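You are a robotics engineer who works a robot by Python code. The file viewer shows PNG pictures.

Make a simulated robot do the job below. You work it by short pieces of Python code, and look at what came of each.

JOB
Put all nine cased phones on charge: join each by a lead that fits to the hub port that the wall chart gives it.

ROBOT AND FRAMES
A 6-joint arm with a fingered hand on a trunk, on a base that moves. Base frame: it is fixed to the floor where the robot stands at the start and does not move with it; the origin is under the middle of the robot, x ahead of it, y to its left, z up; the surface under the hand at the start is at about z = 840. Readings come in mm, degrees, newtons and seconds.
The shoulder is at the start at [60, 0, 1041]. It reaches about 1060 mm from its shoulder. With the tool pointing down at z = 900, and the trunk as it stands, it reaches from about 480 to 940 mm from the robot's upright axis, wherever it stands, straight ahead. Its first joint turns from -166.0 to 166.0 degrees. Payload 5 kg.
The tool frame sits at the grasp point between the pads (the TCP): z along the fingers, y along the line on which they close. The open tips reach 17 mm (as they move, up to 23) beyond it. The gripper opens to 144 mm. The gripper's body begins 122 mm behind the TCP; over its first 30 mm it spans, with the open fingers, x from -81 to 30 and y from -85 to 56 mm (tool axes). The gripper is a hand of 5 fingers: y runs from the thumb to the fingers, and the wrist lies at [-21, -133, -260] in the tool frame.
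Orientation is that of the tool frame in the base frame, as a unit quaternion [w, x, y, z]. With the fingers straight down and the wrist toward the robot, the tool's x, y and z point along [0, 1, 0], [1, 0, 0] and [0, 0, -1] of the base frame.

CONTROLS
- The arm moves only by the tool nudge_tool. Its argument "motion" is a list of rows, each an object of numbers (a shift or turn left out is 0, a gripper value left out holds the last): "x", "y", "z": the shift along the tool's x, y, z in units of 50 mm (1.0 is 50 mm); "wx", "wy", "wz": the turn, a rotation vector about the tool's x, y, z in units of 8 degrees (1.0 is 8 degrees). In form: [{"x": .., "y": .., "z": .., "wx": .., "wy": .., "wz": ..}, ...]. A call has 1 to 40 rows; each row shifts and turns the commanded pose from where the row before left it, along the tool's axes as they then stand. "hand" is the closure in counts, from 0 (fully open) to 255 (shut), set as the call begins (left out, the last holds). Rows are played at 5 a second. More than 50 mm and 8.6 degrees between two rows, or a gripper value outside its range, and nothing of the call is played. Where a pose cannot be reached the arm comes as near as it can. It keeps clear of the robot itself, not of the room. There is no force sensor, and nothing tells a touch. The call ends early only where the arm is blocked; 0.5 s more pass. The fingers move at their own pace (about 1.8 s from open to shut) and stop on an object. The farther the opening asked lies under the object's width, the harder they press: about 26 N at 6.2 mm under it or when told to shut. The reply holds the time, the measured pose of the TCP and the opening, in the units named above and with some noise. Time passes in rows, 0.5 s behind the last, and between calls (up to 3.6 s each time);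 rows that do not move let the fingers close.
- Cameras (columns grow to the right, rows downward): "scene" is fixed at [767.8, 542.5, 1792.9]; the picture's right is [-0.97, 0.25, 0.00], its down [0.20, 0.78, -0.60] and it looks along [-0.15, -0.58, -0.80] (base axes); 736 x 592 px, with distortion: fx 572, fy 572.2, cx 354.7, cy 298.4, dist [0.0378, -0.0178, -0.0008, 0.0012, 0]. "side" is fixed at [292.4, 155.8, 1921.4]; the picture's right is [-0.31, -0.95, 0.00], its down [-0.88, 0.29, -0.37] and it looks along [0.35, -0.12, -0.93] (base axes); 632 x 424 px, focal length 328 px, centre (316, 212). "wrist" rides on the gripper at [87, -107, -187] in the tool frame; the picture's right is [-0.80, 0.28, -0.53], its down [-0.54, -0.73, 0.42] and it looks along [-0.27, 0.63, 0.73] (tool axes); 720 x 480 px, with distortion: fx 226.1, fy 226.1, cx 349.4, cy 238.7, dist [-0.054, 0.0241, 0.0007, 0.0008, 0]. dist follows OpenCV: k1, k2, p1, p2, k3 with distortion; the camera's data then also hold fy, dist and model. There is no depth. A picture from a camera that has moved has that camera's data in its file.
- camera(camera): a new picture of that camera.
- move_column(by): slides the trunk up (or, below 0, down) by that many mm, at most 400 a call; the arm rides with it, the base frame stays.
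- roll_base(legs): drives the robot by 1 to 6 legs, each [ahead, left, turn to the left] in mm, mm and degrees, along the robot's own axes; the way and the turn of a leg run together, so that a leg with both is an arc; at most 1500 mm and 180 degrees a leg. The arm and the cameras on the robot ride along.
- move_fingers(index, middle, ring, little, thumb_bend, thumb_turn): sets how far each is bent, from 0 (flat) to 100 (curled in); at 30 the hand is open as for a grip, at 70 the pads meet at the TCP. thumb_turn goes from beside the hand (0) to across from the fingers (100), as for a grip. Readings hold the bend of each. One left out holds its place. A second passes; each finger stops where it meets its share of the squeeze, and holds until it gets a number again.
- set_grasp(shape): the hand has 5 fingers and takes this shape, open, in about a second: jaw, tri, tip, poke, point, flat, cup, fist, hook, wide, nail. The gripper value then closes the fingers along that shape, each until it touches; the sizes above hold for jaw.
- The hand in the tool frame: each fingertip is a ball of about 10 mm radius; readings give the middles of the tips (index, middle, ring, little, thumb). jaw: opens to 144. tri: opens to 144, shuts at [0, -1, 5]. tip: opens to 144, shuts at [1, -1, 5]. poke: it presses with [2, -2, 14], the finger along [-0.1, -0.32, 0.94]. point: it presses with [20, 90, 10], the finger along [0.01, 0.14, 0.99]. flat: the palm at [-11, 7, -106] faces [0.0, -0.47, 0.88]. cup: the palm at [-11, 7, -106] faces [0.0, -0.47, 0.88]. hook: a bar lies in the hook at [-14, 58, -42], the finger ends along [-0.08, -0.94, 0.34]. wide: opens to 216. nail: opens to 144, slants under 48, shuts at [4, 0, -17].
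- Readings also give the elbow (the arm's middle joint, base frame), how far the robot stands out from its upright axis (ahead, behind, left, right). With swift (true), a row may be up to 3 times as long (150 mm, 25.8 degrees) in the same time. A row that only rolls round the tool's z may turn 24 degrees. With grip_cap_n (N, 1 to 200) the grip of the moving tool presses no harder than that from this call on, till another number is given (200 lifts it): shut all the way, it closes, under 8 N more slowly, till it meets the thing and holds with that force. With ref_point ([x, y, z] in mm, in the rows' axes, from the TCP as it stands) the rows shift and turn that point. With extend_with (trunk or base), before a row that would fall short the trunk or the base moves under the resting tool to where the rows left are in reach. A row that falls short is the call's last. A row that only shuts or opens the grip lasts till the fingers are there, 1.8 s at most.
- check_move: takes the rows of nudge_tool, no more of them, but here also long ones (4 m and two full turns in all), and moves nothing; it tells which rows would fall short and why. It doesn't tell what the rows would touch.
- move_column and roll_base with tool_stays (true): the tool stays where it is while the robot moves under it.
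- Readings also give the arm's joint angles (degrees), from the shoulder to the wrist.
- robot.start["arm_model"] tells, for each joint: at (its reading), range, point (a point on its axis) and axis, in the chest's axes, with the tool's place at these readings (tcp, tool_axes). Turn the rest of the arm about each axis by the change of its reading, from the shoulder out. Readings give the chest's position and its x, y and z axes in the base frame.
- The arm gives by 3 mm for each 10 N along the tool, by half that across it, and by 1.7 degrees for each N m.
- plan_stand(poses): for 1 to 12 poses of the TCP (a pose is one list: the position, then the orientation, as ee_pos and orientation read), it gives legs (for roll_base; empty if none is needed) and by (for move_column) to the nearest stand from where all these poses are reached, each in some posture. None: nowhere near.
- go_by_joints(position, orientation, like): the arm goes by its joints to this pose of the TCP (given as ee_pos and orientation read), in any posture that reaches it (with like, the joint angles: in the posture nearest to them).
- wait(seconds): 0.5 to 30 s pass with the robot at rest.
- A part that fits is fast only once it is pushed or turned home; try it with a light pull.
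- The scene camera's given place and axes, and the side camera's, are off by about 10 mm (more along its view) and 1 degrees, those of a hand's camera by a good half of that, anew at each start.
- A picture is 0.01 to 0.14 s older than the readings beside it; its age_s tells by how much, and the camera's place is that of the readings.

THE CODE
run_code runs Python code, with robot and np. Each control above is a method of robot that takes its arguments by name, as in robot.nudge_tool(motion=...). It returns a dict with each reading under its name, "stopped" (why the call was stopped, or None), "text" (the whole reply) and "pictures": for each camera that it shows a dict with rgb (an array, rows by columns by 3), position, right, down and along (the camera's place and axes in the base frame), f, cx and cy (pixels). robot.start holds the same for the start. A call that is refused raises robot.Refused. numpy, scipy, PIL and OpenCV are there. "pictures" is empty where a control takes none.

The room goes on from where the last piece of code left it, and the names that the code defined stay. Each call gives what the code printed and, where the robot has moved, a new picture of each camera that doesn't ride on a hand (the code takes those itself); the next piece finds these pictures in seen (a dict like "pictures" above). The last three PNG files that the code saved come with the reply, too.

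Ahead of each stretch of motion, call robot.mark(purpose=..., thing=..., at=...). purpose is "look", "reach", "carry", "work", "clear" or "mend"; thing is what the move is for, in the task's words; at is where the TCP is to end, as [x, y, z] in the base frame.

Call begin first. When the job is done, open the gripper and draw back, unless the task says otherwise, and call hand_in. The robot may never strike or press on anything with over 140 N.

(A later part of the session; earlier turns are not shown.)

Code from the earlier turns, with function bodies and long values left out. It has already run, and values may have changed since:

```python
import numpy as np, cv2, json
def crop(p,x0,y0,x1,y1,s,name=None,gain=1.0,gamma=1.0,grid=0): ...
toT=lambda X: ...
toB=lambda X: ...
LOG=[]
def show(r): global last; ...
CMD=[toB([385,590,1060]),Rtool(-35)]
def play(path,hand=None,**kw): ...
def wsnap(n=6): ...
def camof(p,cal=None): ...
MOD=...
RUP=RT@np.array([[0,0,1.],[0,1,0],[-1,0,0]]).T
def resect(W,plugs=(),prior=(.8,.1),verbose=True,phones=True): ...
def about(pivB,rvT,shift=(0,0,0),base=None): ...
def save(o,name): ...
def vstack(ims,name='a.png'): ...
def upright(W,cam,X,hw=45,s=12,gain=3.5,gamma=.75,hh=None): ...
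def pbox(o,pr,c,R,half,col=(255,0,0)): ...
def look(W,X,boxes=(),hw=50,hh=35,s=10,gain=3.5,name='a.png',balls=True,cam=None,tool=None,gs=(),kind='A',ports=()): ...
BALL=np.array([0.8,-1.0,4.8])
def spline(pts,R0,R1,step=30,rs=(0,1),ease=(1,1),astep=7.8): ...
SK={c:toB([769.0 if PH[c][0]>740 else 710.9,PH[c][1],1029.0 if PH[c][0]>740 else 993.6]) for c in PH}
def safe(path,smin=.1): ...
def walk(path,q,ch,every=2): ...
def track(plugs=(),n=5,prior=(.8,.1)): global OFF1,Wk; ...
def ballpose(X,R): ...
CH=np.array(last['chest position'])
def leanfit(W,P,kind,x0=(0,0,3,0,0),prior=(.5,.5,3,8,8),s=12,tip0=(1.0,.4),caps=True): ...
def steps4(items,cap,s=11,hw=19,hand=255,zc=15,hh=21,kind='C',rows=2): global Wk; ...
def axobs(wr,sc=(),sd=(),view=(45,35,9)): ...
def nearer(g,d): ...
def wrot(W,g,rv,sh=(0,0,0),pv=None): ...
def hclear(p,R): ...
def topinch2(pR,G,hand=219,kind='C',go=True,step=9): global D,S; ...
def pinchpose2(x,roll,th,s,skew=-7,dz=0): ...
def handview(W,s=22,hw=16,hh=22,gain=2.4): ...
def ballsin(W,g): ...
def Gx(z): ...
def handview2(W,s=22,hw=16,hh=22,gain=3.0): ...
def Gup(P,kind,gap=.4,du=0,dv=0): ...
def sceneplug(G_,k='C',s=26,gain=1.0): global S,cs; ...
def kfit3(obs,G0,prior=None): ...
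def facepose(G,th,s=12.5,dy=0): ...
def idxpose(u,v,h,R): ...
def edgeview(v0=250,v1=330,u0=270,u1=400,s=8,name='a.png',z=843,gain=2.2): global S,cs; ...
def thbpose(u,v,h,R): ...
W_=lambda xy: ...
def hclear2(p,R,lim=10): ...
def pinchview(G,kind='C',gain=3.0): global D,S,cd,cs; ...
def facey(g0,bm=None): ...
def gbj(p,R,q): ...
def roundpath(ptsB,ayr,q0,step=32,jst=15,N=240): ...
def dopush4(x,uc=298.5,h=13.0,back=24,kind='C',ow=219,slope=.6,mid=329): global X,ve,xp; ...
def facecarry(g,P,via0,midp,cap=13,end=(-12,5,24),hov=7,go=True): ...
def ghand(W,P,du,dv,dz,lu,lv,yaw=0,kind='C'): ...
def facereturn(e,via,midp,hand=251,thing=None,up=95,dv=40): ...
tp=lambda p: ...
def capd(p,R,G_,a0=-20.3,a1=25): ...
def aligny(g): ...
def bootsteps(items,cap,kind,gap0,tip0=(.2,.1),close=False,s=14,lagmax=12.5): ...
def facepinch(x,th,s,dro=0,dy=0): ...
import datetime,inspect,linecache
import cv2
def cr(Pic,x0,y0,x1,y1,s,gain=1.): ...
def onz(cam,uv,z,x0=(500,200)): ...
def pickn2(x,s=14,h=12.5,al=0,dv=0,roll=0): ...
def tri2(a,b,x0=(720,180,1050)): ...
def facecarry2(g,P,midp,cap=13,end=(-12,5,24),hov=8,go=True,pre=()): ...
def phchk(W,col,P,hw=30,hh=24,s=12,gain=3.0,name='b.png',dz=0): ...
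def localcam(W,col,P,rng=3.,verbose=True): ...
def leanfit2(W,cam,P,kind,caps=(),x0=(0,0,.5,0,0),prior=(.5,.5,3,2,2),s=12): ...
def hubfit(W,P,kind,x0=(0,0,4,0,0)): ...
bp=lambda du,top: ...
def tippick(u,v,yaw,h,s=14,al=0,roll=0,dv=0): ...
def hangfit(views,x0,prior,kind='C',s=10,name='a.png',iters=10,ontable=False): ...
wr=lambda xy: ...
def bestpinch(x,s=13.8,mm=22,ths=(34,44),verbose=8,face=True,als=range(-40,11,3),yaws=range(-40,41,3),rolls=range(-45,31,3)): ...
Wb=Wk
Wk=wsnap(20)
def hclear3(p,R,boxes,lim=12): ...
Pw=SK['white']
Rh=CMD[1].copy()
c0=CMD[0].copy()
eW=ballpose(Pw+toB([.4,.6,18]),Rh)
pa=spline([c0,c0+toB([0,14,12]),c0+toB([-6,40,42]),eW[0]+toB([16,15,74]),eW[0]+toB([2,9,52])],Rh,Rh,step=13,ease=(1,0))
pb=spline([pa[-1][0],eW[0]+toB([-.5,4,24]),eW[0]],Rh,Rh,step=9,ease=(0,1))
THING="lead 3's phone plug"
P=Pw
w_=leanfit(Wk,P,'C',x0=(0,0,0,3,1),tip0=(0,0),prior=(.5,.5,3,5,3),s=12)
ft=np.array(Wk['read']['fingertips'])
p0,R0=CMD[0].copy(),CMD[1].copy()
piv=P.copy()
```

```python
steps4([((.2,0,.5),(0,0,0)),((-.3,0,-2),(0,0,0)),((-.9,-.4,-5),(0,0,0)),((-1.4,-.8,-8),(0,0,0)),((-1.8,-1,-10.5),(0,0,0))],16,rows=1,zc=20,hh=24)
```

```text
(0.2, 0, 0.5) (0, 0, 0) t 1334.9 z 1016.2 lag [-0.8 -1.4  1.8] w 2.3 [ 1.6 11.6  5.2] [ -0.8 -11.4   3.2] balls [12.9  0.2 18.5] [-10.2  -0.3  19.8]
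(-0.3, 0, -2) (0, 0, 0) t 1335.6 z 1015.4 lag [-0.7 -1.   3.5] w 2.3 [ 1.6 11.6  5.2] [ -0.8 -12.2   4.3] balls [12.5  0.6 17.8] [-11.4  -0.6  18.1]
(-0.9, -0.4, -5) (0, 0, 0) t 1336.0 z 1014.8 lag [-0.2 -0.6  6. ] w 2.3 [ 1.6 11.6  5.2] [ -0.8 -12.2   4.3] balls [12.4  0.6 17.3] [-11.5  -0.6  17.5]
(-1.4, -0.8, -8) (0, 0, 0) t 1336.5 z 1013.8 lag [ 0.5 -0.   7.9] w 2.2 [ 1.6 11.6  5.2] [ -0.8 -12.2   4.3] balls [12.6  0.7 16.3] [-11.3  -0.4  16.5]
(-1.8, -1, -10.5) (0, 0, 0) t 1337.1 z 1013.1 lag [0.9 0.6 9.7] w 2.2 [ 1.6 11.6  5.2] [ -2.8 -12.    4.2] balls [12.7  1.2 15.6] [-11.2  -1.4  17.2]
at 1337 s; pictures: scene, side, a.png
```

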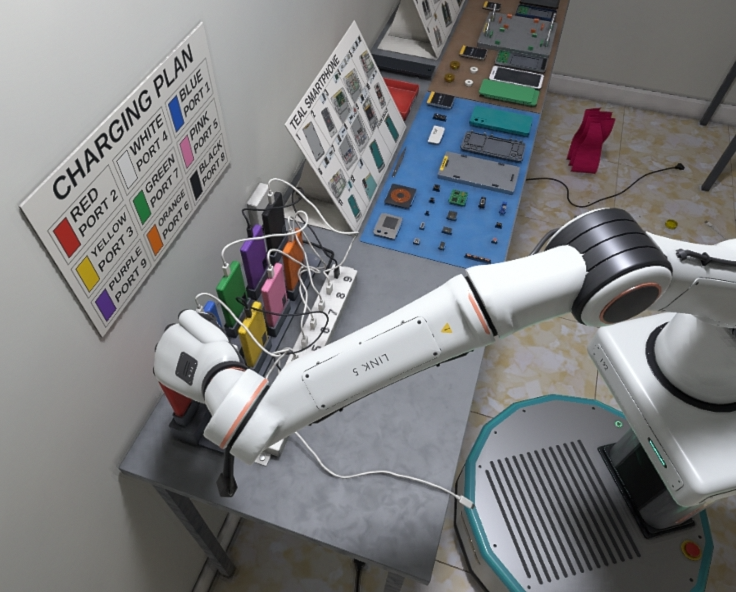

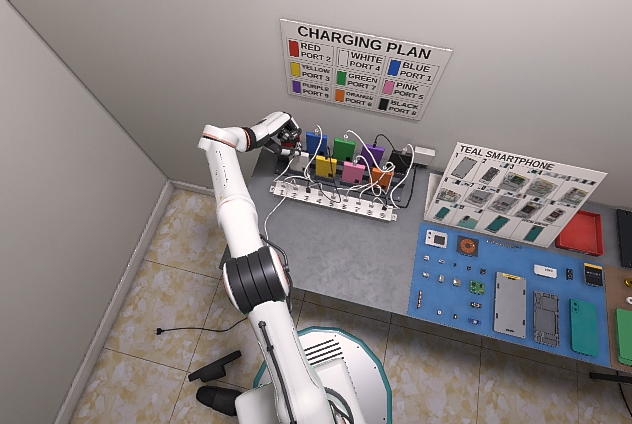

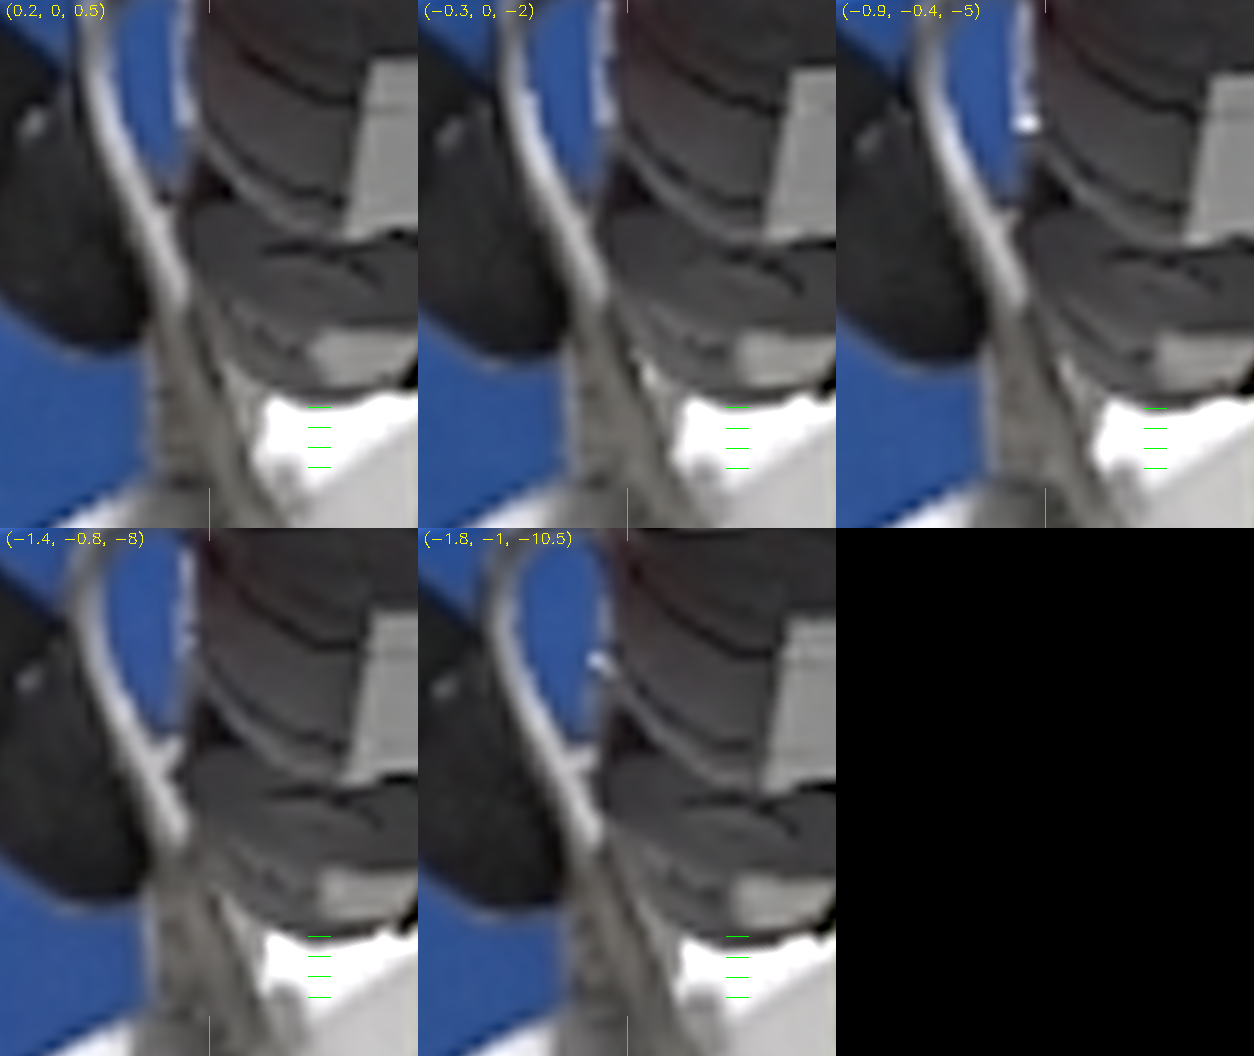

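```python
steps4([((-2.5,-1.2,-12.2),(0,0,0))],17,rows=2,zc=20,hh=24)
import shutil; shutil.copy('a.png','c.png')
pp=about(piv,(0,0,0),(-.8,0,-3.6),(p0,R0))
robot.mark(purpose='clear',thing=THING,at=list(pp[0]))
play([about(piv,(0,0,0),(-1.6,-.5,-7),(p0,R0)),pp],hand=255,grip_cap_n=12); play([pp]*2,hand=230)
Wk=wsnap(20); resect(Wk)
w_=leanfit(Wk,P,'C',x0=(0,0,0,0,0),tip0=(0,0),prior=(.4,.4,3,4,3),s=12); vstack([w_[1]],'a.png')
im,pr,sc=upright(Wk,Wk['camr'],P+[0,0,18],hw=24,hh=28,s=15,gain=2.4); o=im.copy(); m=MOD['C']; pbox(o,pr,P+[0,0,m[0]],RUP,m[:3],(255,0,0)); save(np.hstack([im,o]),'b.png')
```

```text
(-2.5, -1.2, -12.2) (0, 0, 0) t 1337.7 z 1012.4 lag [ 1.2  1.1 10.7] w 1.4 [ 1.6 11.6  5.2] [ -2.4 -10.6   3.2] balls [12.3  1.5 14.9] [-10.2  -0.1  17. ]
t 1338.5 T [ 711.969  481.466 1013.7  ] alpha 4.6 y [ 0.997 -0.001  0.081] w 1.3 stop None q [-2.3, 55.6, 0.0, 57.4, 138.9, -76.7, -108.2] chest [51.0, 203.6, 1168.5]
   n 2 cmd [ 711.687  481.688 1010.295] meas-cmd [ 0.282 -0.222  3.405] rot [ 0.039 -0.131  0.317] tips [1.6, 11.6, 5.2] [-2.2, -11.8, 5.1]
t 1339.7 T [ 711.139  481.644 1011.4  ] alpha 4.4 y [ 0.997 -0.001  0.079] w 13.1 stop None q [-2.3, 55.7, 0.0, 57.3, 139.0, -76.7, -108.3] chest [51.0, 203.4, 1168.6]
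   n 2 cmd [ 711.687  481.688 1010.295] meas-cmd [-0.548 -0.044  1.105] rot [-0.001  0.015  0.261] tips [1.3, 16.8, 5.5] [-0.3, -18.2, 3.9]
resect n 6 7 cost 42/158 d [ 0.619  0.17  -0.987  0.017  0.04  -0.002] tool [ 710.966  480.859 1011.745] -cmd [-0.721 -0.829  1.451] rot [-0.033 -0.034  0.221]
tip -0.00 -0.03 gap -0.64 lean u -0.0 v 0.0 cost 3.04
at 1340 s; pictures: scene, side, c.png, a.png, b.png
```

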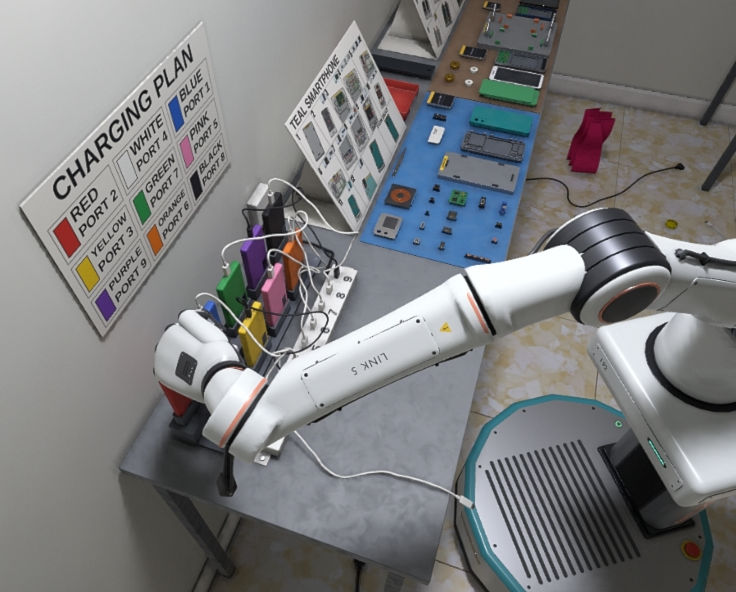

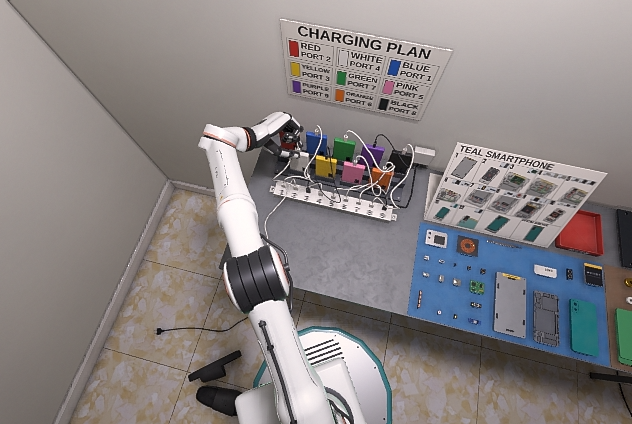

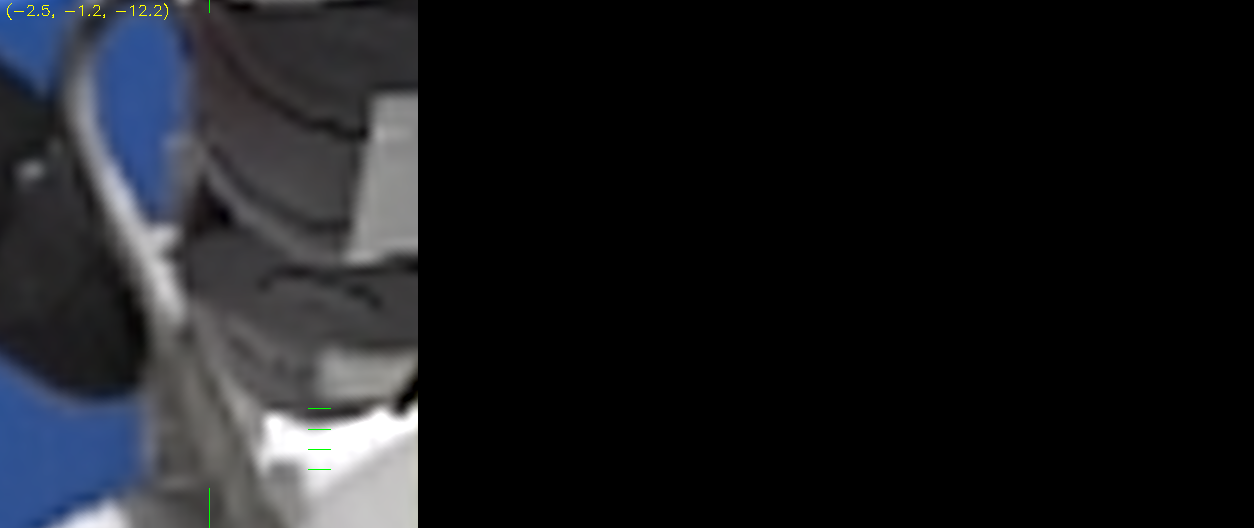

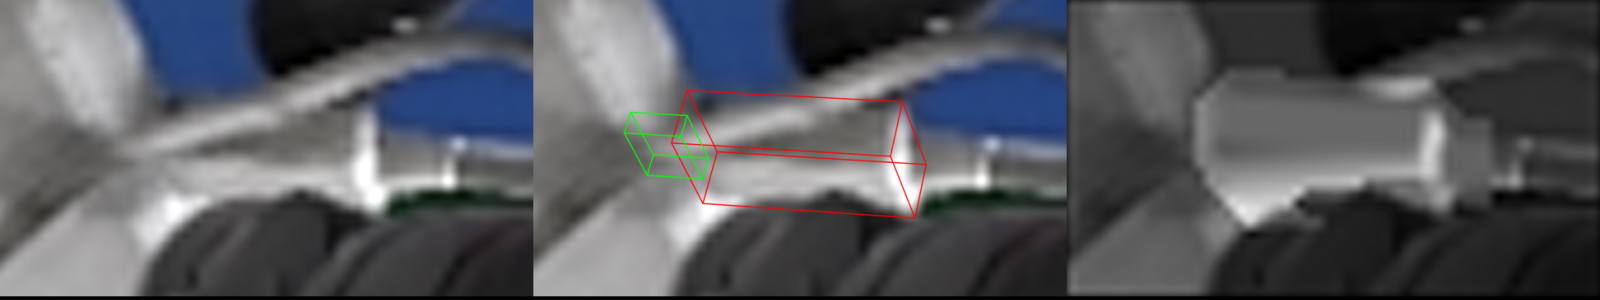

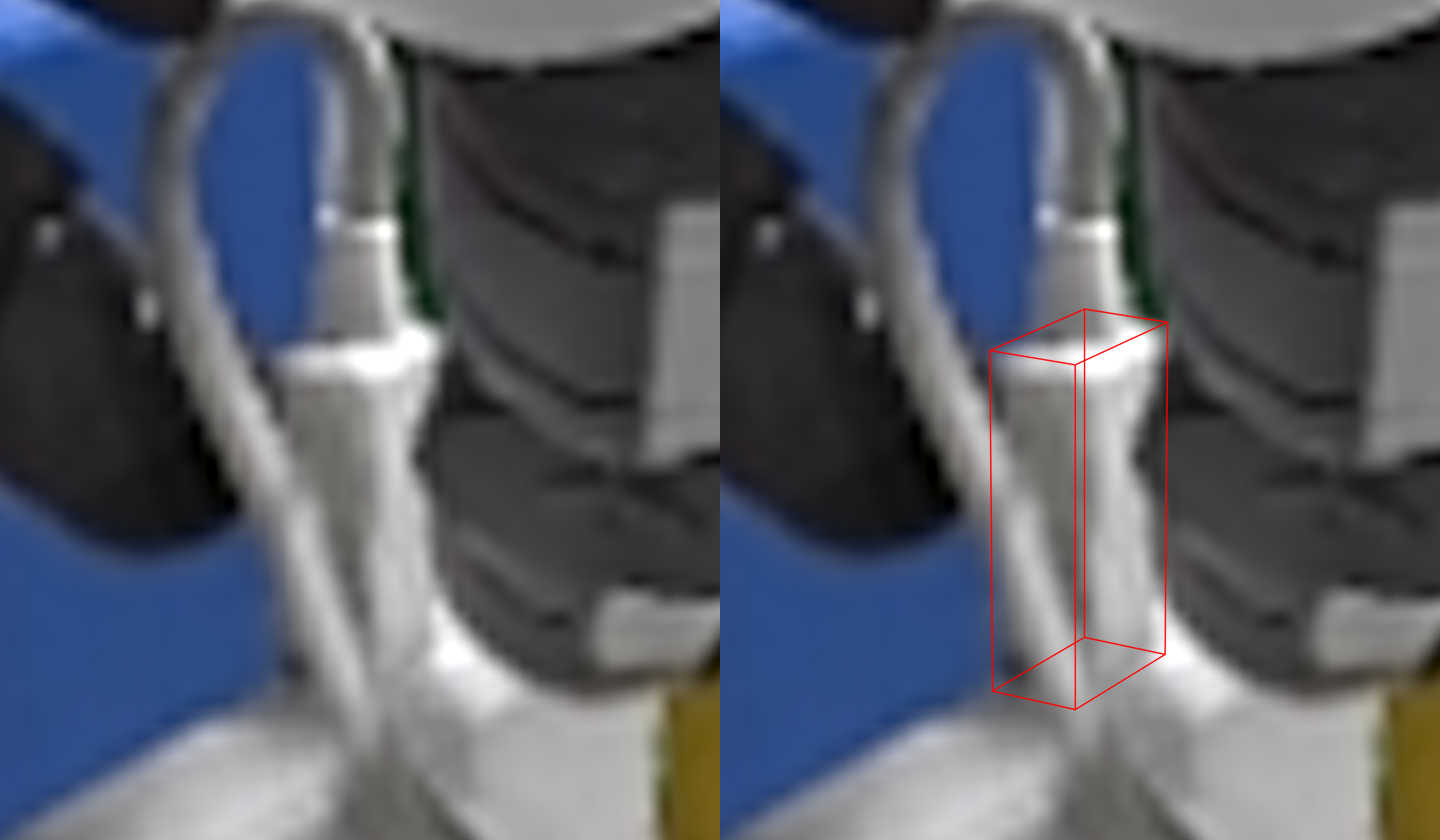

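```python
OFF1=np.array([-.6,-.9,1.8]); Pp=SK['purple']; Rh=CMD[1].copy()
eW=ballpose(Pp+toB([0,.2,18]),Rh); c0=CMD[0].copy()
pa=spline([c0,c0+toB([0,4,24]),c0+toB([0,8,58]),toB([714,465,1125])],Rh,Rh,step=14,ease=(1,0))
pb=spline([pa[-1][0],toB([728,400,1155]),toB([755,310,1158]),eW[0]+toB([0,14,72]),eW[0]+toB([0,5,30]),eW[0]],Rh,Rh,step=20,ease=(0,1))
print([toT(p).round().astype(int).tolist() for p,R in pa+pb])
walk(pa+pb,last['joint angles'],CH,0); safe(pa+pb)
robot.mark(purpose='clear',thing=THING,at=list(pa[-1][0])); play(pa,hand=230)
THING="lead 7's phone plug"; P=Pp
robot.mark(purpose='reach',thing=THING,at=list(eW[0])); play(pb+[pb[-1]],hand=226)
track(n=16)
w_=leanfit(Wk,P,'B',x0=(0,0,.5,0,0),tip0=(0,0),prior=(.4,.4,3,4,3),s=12); vstack([w_[1]],'a.png')
im,pr,sc=upright(Wk,Wk['camr'],P+[0,0,18],hw=26,hh=28,s=15,gain=2.8); o=im.copy(); m=MOD['B']; pbox(o,pr,P+[0,0,m[0]],RUP,m[:3],(255,0,0)); save(np.hstack([im,o]),'b.png')
ft=np.array(Wk['read']['fingertips']); print('balls',toT(Wk['tool'][0]+Wk['tool'][1]@ft[0]-P),toT(Wk['tool'][0]+Wk['tool'][1]@ft[4]-P),'mid',toT(Wk['tool'][0]+Wk['tool'][1]@BALL-P))
save(crop(Wk,200,130,480,430,4,gain=2.0),'c.png')
```

```text
[[712, 483, 1016], [712, 484, 1024], [712, 486, 1033], [712, 488, 1044], [712, 490, 1056], [712, 490, 1068], [712, 487, 1081], [712, 482, 1093], [713, 477, 1104], [713, 471, 1115], [714, 465, 1125], [717, 451, 1133], [720, 435, 1141], [723, 419, 1148], [728, 402, 1154], [732, 384, 1159], [738, 366, 1162], [743, 347, 1163], [749, 329, 1162], [755, 311, 1158], [760, 294, 1152], [765, 280, 1143], [769, 267, 1132], [771, 259, 1118], [771, 255, 1103], [771, 253, 1089], [770, 251, 1077], [770, 250, 1066], [770, 248, 1057], [770, 246, 1049]]
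  min {'slab': 161, 'leg': 327, 'slip': 1053, 'hub': 143, 'ph': 2, 'wall': 17, 'ph2': -3, 'cords': 50, 'base': 862, 'floor': 1018}
   rows 30 jstep 2 smin 0.23 [  -3.   40.   52.  127.  -82. -129.] [  18.   56.   71.  145.  -55. -109.] cam z 1090
t 1342.3 T [ 713.495  465.662 1127.6  ] alpha 4.6 y [ 0.997 -0.001  0.081] w 13.0 stop None q [-1.0, 48.2, 0.0, 54.1, 144.8, -81.8, -117.2] chest [50.7, 203.3, 1168.6]
   n 11 cmd [ 714.  465. 1125.] meas-cmd [-0.505  0.662  2.6  ] rot [ 0.039 -0.131  0.317] tips [1.3, 16.8, 5.5] [-0.3, -18.2, 3.9]
t 1347.4 T [ 770.482  246.597 1050.2  ] alpha 4.4 y [ 0.997 -0.002  0.078] w 14.8 stop None q [17.7, 44.2, 0.0, 71.8, 127.1, -55.1, -121.2] chest [51.0, 202.4, 1169.6]
   n 20 cmd [ 770.287  246.493 1049.395] meas-cmd [0.195 0.103 0.805] rot [0.145 0.056 0.25 ] tips [0.8, 17.8, 6.0] [0.5, -19.5, 3.5]
resect n 3 7 cost 67/171 d [ 0.417  0.393 -0.536  0.097  0.003  0.056] tool [ 770.535  245.959 1051.767] -cmd [ 0.248 -0.534  2.373] rot [ 0.08  -0.05   0.306]
tip 0.15 -0.10 gap 1.31 lean u -0.7 v 1.4 cost 2.41
balls [19.676 -0.24  19.168] [-17.669   1.217  18.266] mid [ 0.865  0.568 18.569]
at 1347 s; pictures: scene, side, a.png, b.png, c.png
```

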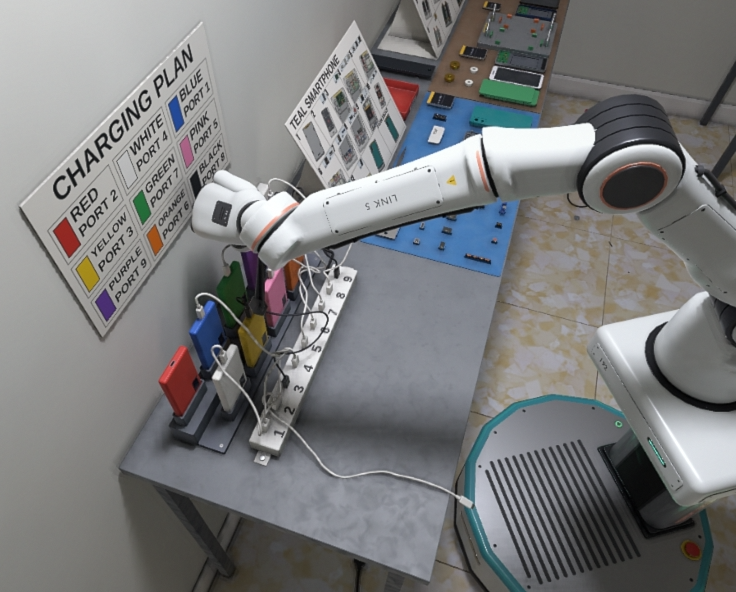

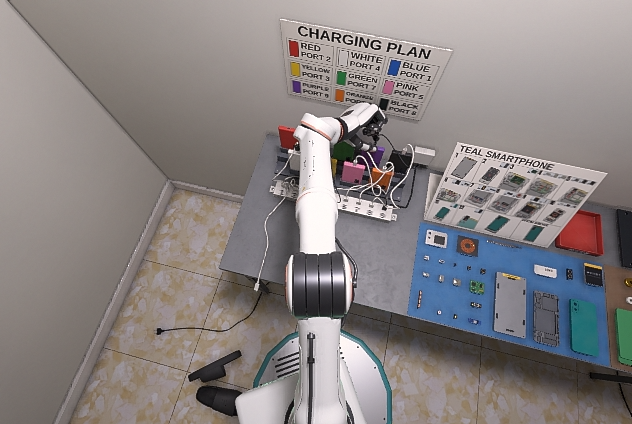

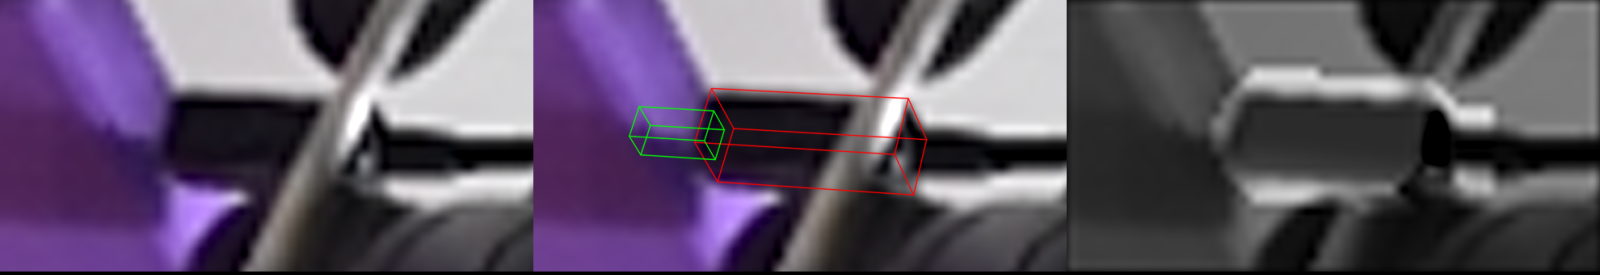

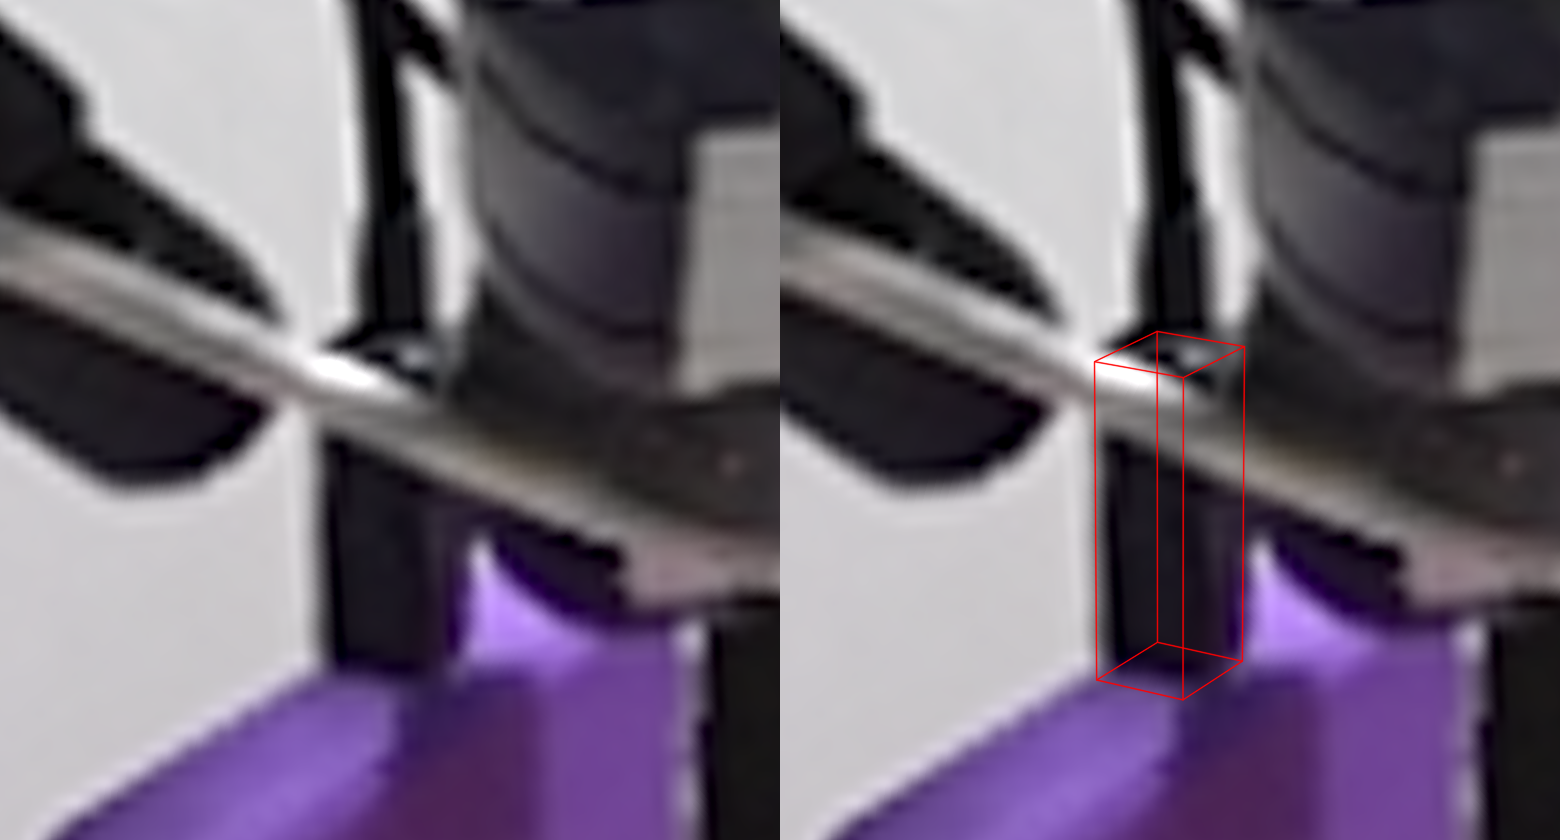

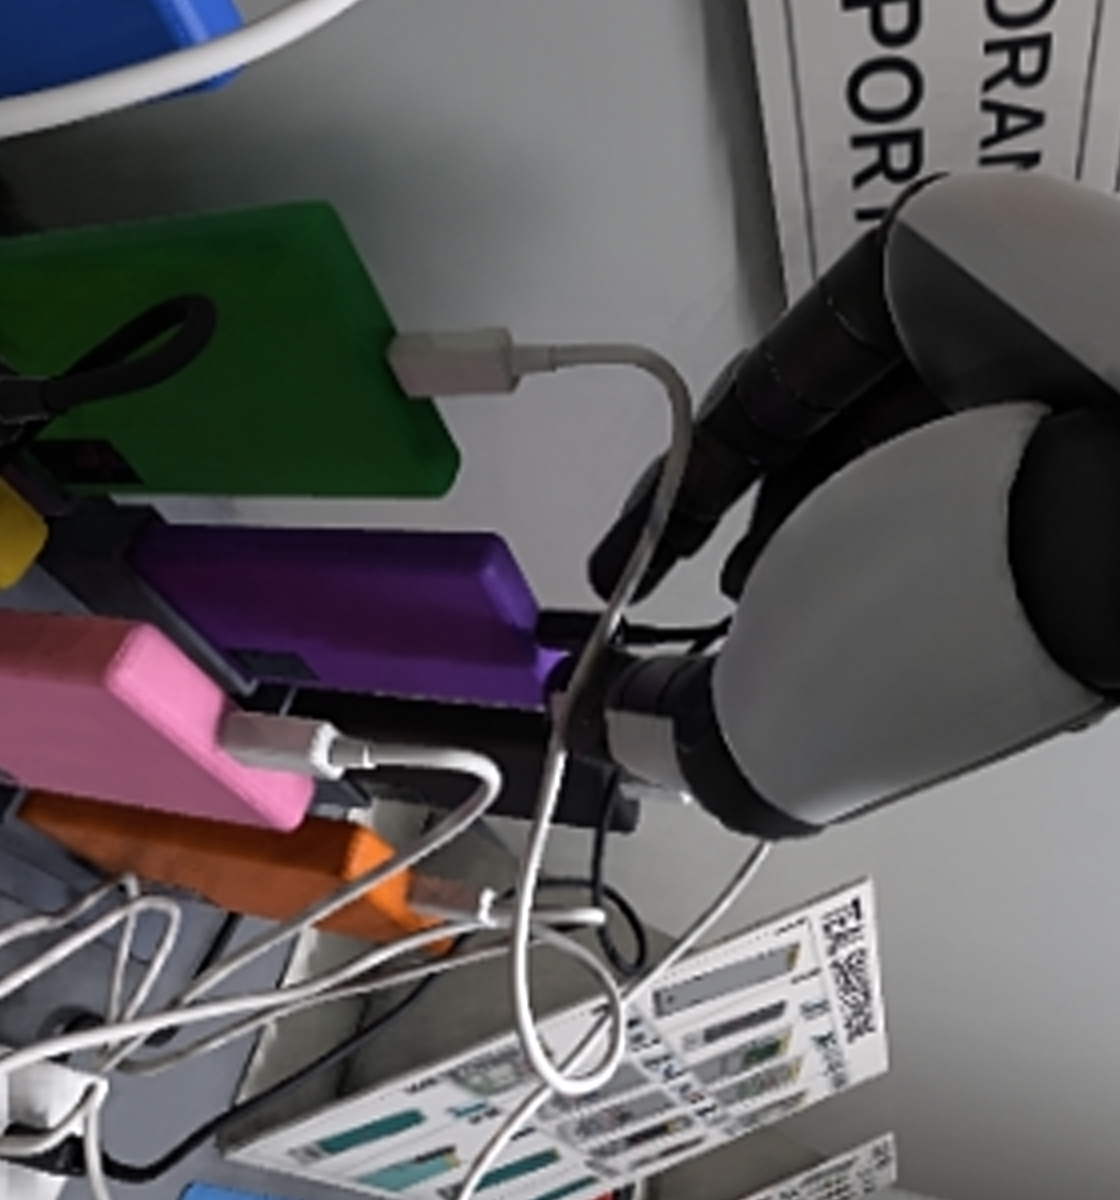

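```python
p0,R0=CMD[0]+toB([-.7,-.5,-.5]),CMD[1].copy(); piv=P.copy()
robot.mark(purpose='work',thing=THING,at=list(p0+[0,0,-10]))
play([(p0,R0)]*3,hand=255,grip_cap_n=13)
steps4([((0,0,0),(0,0,0)),((-.4,-.2,-3.5),(0,0,0)),((-1.0,-.5,-6),(0,0,0)),((-1.6,-.8,-8),(0,0,0)),((-2.0,-1,-9.8),(0,0,0))],16,rows=1,zc=16,hh=24,s=13,hw=17)
```

```text
t 1349.1 T [ 769.889  243.831 1049.4  ] alpha 4.4 y [ 0.997 -0.003  0.079] w 4.2 stop None q [17.8, 44.2, 0.0, 72.0, 126.9, -55.0, -121.1] chest [50.8, 202.4, 1169.6]
   n 3 cmd [ 769.587  245.993 1048.895] meas-cmd [ 0.301 -2.162  0.505] rot [-0.017 -0.022  0.166] tips [2.1, 11.0, 6.3] [-0.7, -13.8, 3.7]
(0, 0, 0) (0, 0, 0) t 1349.6 z 1050.6 lag [ 0.1 -1.2  1.8] w 2.7 [ 2.1 11.   6.3] [  0.5 -12.7   4.1] balls [12.1 -0.7 16.4] [-11.7  -0.4  17.2]
(-0.4, -0.2, -3.5) (0, 0, 0) t 1350.2 z 1050.3 lag [ 0.1 -1.   4.9] w 2.6 [ 2.1 11.   6.3] [  0.5 -12.7   4.1] balls [11.7 -0.7 16.1] [-12.1  -0.4  16.8]
(-1.0, -0.5, -6) (0, 0, 0) t 1350.5 z 1049.9 lag [ 0.6 -0.5  7. ] w 2.6 [ 2.1 11.   6.3] [ -1.2 -12.9   3.3] balls [11.7 -0.4 15.7] [-12.5  -0.9  18.1]
(-1.6, -0.8, -8) (0, 0, 0) t 1351.0 z 1049.4 lag [ 0.7 -0.1  8.5] w 2.6 [ 3.  11.9  5.9] [ -1.  -12.2   4.3] balls [12.1  0.6 15. ] [-12.2  -1.4  16.8]
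(-2.0, -1, -9.8) (0, 0, 0) t 1351.4 z 1048.6 lag [1.  0.  9.5] w 2.9 [ 3.  11.9  5.9] [ -2.  -11.3   4. ] balls [12.   0.6 14.3] [-11.5  -2.   17. ]
at 1351 s; pictures: scene, side, a.png
```

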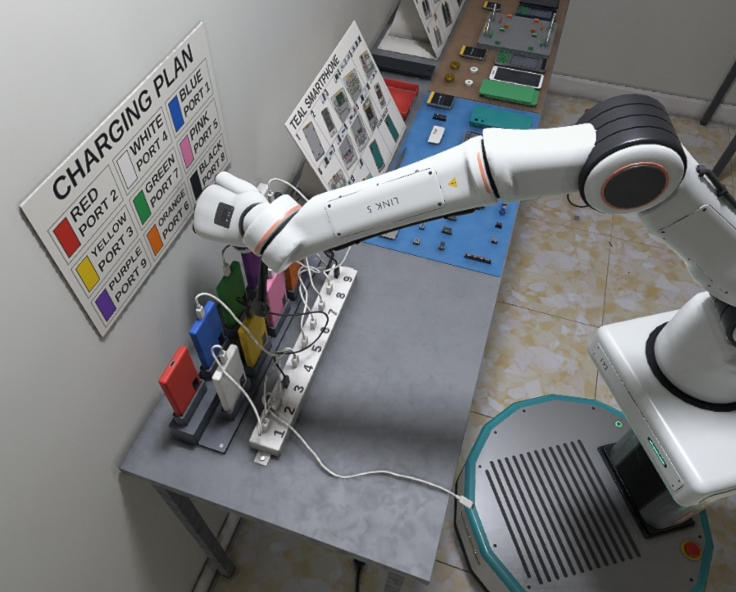

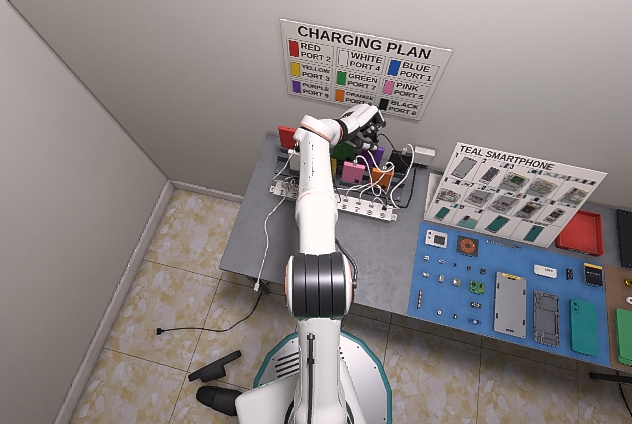

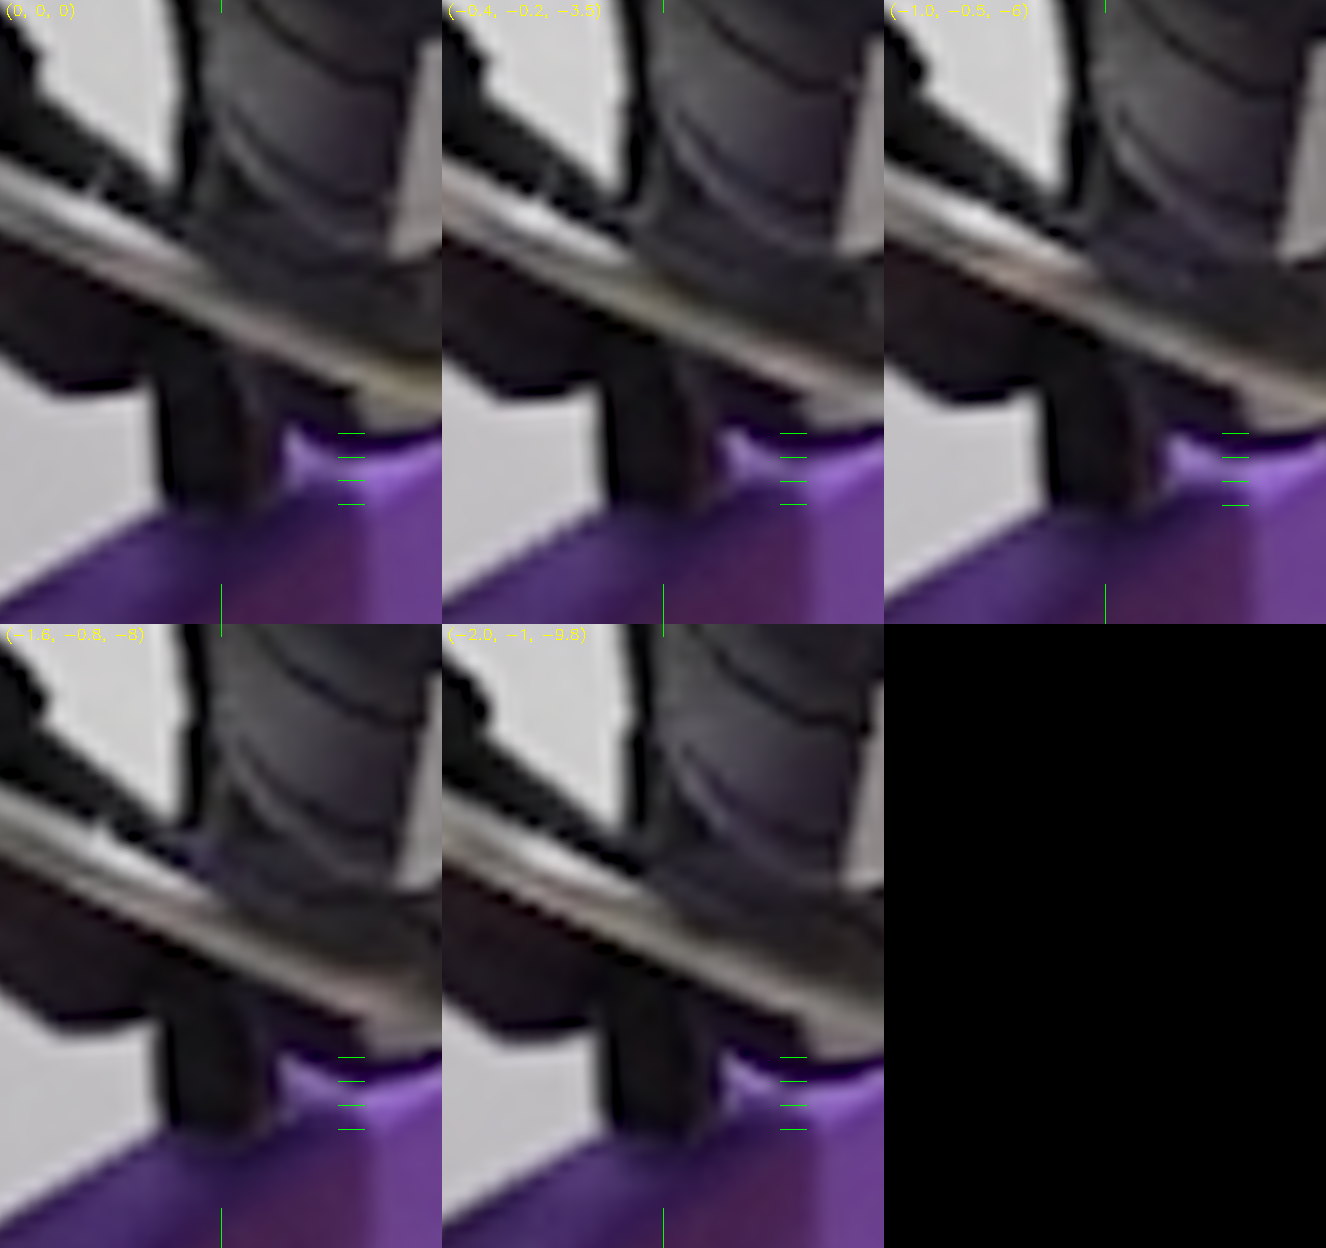

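```python
Wk=wsnap(30); resect(Wk); ims=[]; m=MOD['B']
for W_,col in ((Wk,'yellow'),(Wb,'yellow'),(Wb,'purple')):
    Pq=SK[col]
    try: cl,Xs=localcam(W_,col,Pq,rng=1.5,verbose=False)
    except Exception as ex: cl,Xs=W_['camr'],np.array([Pq])
    print(col,toT(cl.pos-W_['camr'].pos).round(2),toT(cl.pos-Pq).round())
    im,pr,sc=upright(W_,cl,Pq+[0,0,14],hw=18,hh=26,s=16,gain=3.4); o=im.copy(); pbox(o,pr,Pq+[0,0,m[0]],RUP,m[:3],(255,0,0))
    for q_ in pr(Xs): cv2.circle(o,(int(q_[0]),int(q_[1])),2,(0,255,255),-1)
    for z in (31.5,):
        q_=pr(np.array([Pq+[0,0,z]]))[0]; cv2.line(o,(int(q_[0])-50,int(q_[1])),(int(q_[0])+50,int(q_[1])),(0,255,0),1)
    ims.append(o)
save(np.hstack(ims),'a.png')
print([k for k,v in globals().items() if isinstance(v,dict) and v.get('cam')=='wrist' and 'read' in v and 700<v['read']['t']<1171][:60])
```

```text
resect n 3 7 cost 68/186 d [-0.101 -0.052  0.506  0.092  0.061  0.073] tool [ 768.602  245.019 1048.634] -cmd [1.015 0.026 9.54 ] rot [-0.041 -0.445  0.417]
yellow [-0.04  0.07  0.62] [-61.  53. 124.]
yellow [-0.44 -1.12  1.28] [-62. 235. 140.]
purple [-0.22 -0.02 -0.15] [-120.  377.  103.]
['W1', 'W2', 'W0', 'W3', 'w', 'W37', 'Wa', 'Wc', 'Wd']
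at 1351 s; pictures: a.png
```

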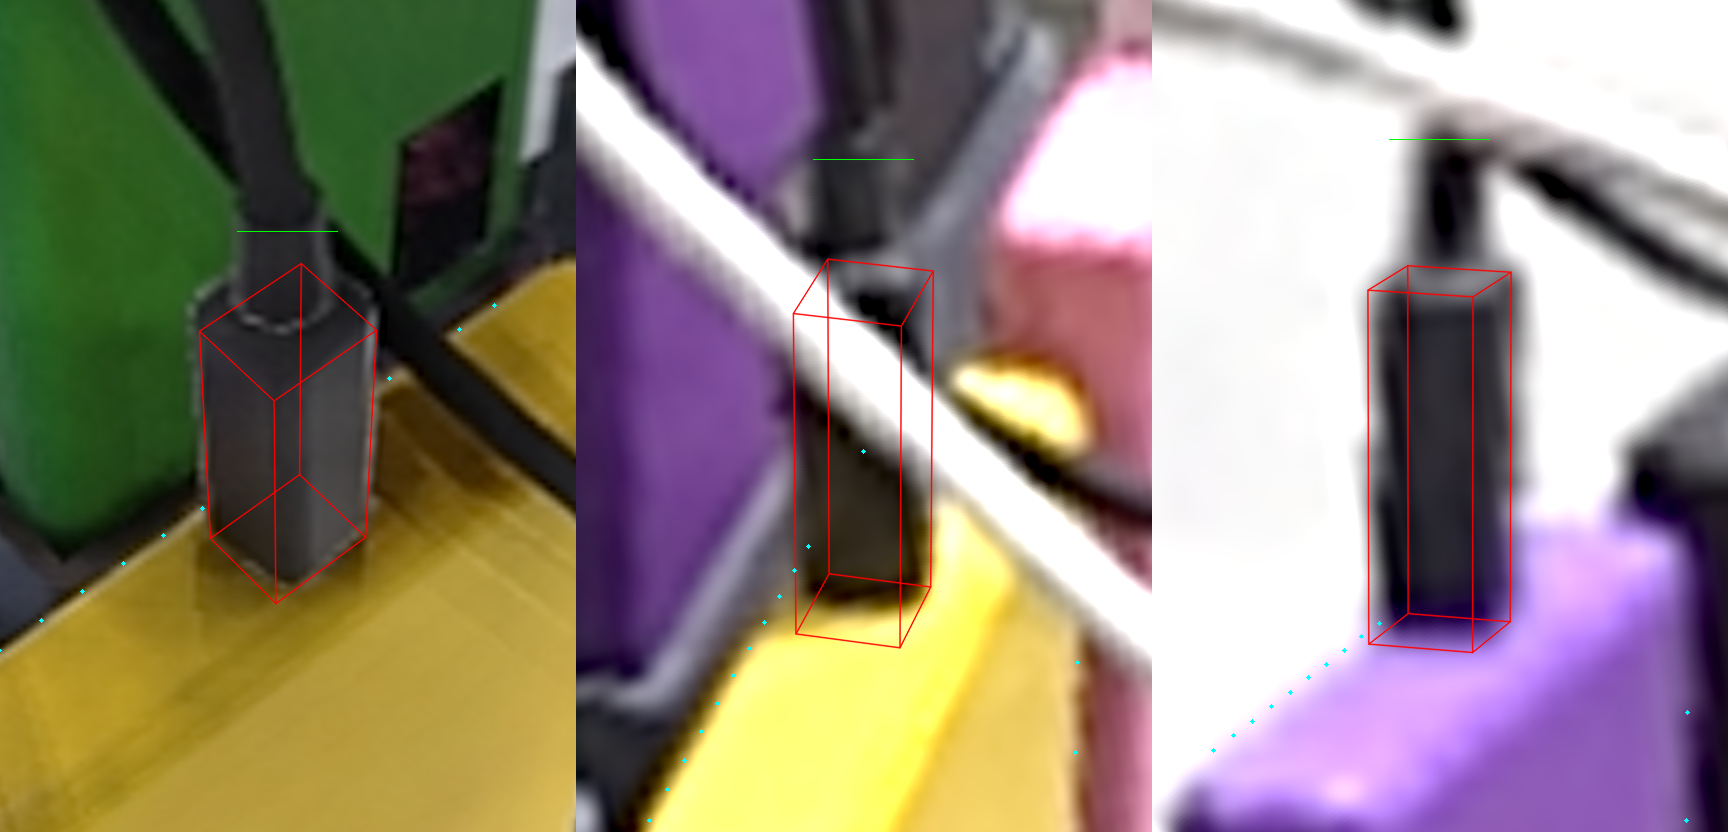

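```python
cands=[(k,v) for k,v in list(globals().items()) if isinstance(v,dict) and v.get('cam')=='wrist' and 'read' in v and v['read']['t']>600]
seen_=set(); rows=[]
for k,v in cands:
    if id(v) in seen_: continue
    seen_.add(id(v)); c_=v.get('camr') or camof(v); rows.append((v['read']['t'],k,toT(c_.pos-SK['yellow']).round().tolist(),np.ravel(c_.proj(SK['yellow'])).round().tolist()))
for r_ in sorted(rows): print(r_)
ks=sorted([k for k in linecache.cache if k.startswith('code') and k[4:].isdigit()],key=lambda k:int(k[4:]))
hy=[k for k in ks if "SK['yellow']" in ''.join(linecache.cache[k][2])]; print(hy)
ya=[(l['t'],toT(np.array(l['ee_pos'])-SK['yellow']).round(1).tolist(),round(float(l['ee_pos'][2]-l['cmd'][0][2]),1),l['gripper_width']) for l in LOG if 'cmd' in l and np.linalg.norm((np.array(l['ee_pos'])-SK['yellow']))<50]
print(ya[-16:])
pu=[(l['t'],toT(np.array(l['ee_pos'])-SK['purple']).round(1).tolist(),round(float(l['ee_pos'][2]-l['cmd'][0][2]),1),l['gripper_width']) for l in LOG if 'cmd' in l and l['t']<1200 and np.linalg.norm((np.array(l['ee_pos'])-SK['purple']))<50]
print(pu[-22:])
```

```text
(627.0, 'Wr', [-330.0, -242.0, 39.0], [411.0, 267.0])
(705.7, 'W0', [-286.0, -203.0, -60.0], [429.0, 271.0])
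(708.4, 'W1', [-287.0, -200.0, -65.0], [436.0, 271.0])
(788.8, 'Wc', [-203.0, -22.0, 63.0], [296.0, 379.0])
(791.0, 'Wd', [-202.0, -20.0, 68.0], [289.0, 379.0])
(816.7, 'W37', [-179.0, -29.0, 107.0], [299.0, 382.0])
(840.1, 'W3', [-213.0, -22.0, 61.0], [290.0, 383.0])
(886.3, 'w', [-200.0, -123.0, 54.0], [333.0, 284.0])
(1017.8, 'Wa', [-462.0, -22.0, 172.0], [489.0, 329.0])
(1141.7, 'W2', [-142.0, -257.0, 106.0], [331.0, 161.0])
(1242.1, 'Wp', [-57.0, -37.0, 120.0], [-628.0, -363.0])
(1313.7, 'W_', [-62.0, 236.0, 139.0], [295.0, 350.0])
(1351.4, 'Wk', [-61.0, 52.0, 124.0], [173.0, 227.0])
['code599', 'code639', 'code705', 'code808', 'code818']
[(886.3, [-1.7, -0.2, 21.2], 3.8, 4.1), (886.8, [-0.6, 0.5, 21.2], 5.6, 4.1), (887.2, [-1.4, 1.4, 21.2], 7.4, 4.1), (887.7, [-1.8, -0.5, 18.7], 6.5, 2.5), (889.4, [-0.8, 1.2, 37.4], 0.7, 16.0), (890.9, [-1.1, 1.1, 37.7], 1.0, 0.0), (891.6, [-2.0, 0.8, 37.4], 4.2, 0.0), (892.2, [-2.2, 0.8, 37.1], 6.9, 0.0), (892.5, [-2.1, 1.5, 36.8], 8.6, 0.0), (893.2, [-2.6, 2.5, 37.2], 9.8, 0.0), (893.4, [-2.6, 2.3, 37.2], 11.3, 0.0), (893.9, [-2.0, 1.9, 35.8], 9.4, 0.0), (894.6, [-3.4, 0.7, 34.8], 8.4, 0.0), (895.2, [-2.7, -1.0, 34.1], 9.2, 0.0), (895.7, [-2.3, -1.3, 33.9], 10.4, 0.0), (897.0, [-2.6, 0.2, 39.3], 1.6, 20.4)]
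[(1147.4, [-2.4, 1.6, 38.4], 2.8, 0.1), (1148.5, [-1.1, -0.2, 37.3], 6.2, 0.1), (1149.0, [-2.8, -0.2, 35.2], 7.6, 0.1), (1149.7, [-2.6, -0.3, 34.8], 9.7, 0.1), (1150.3, [-3.2, 1.4, 32.1], 7.0, 0.1), (1150.8, [-3.6, 1.2, 32.1], 7.5, 0.1), (1151.3, [-4.0, -0.5, 32.3], 9.7, 0.1), (1151.9, [-4.8, -0.7, 31.6], 10.8, 0.1), (1152.8, [-4.4, -0.5, 31.6], 11.0, 0.1), (1153.6, [-3.7, 0.2, 28.3], 0.7, 21.0), (1154.4, [-3.4, -0.5, 35.7], 1.6, 18.9), (1155.2, [-3.8, -0.9, 33.6], 1.6, 14.7), (1157.0, [-3.5, -0.5, 34.5], 2.7, 0.1), (1157.6, [-4.3, -0.3, 33.6], 10.0, 0.1), (1158.3, [-3.9, -0.6, 31.3], 11.2, 0.1), (1158.9, [-3.9, -0.6, 30.9], 12.6, 0.1), (1159.4, [-3.9, -0.9, 30.9], 12.1, 0.1), (1160.0, [-4.8, -1.7, 31.6], 12.8, 0.1), (1160.6, [-4.2, -1.4, 31.8], 13.0, 0.1), (1161.2, [-4.4, -1.1, 31.7], 13.3, 0.1), (1161.7, [-3.6, -0.6, 31.9], 6.3, 0.1), (1162.6, [-3.4, -1.3, 33.9], 2.3, 19.2)]
at 1351 s; pictures: none, as the robot has not moved
```

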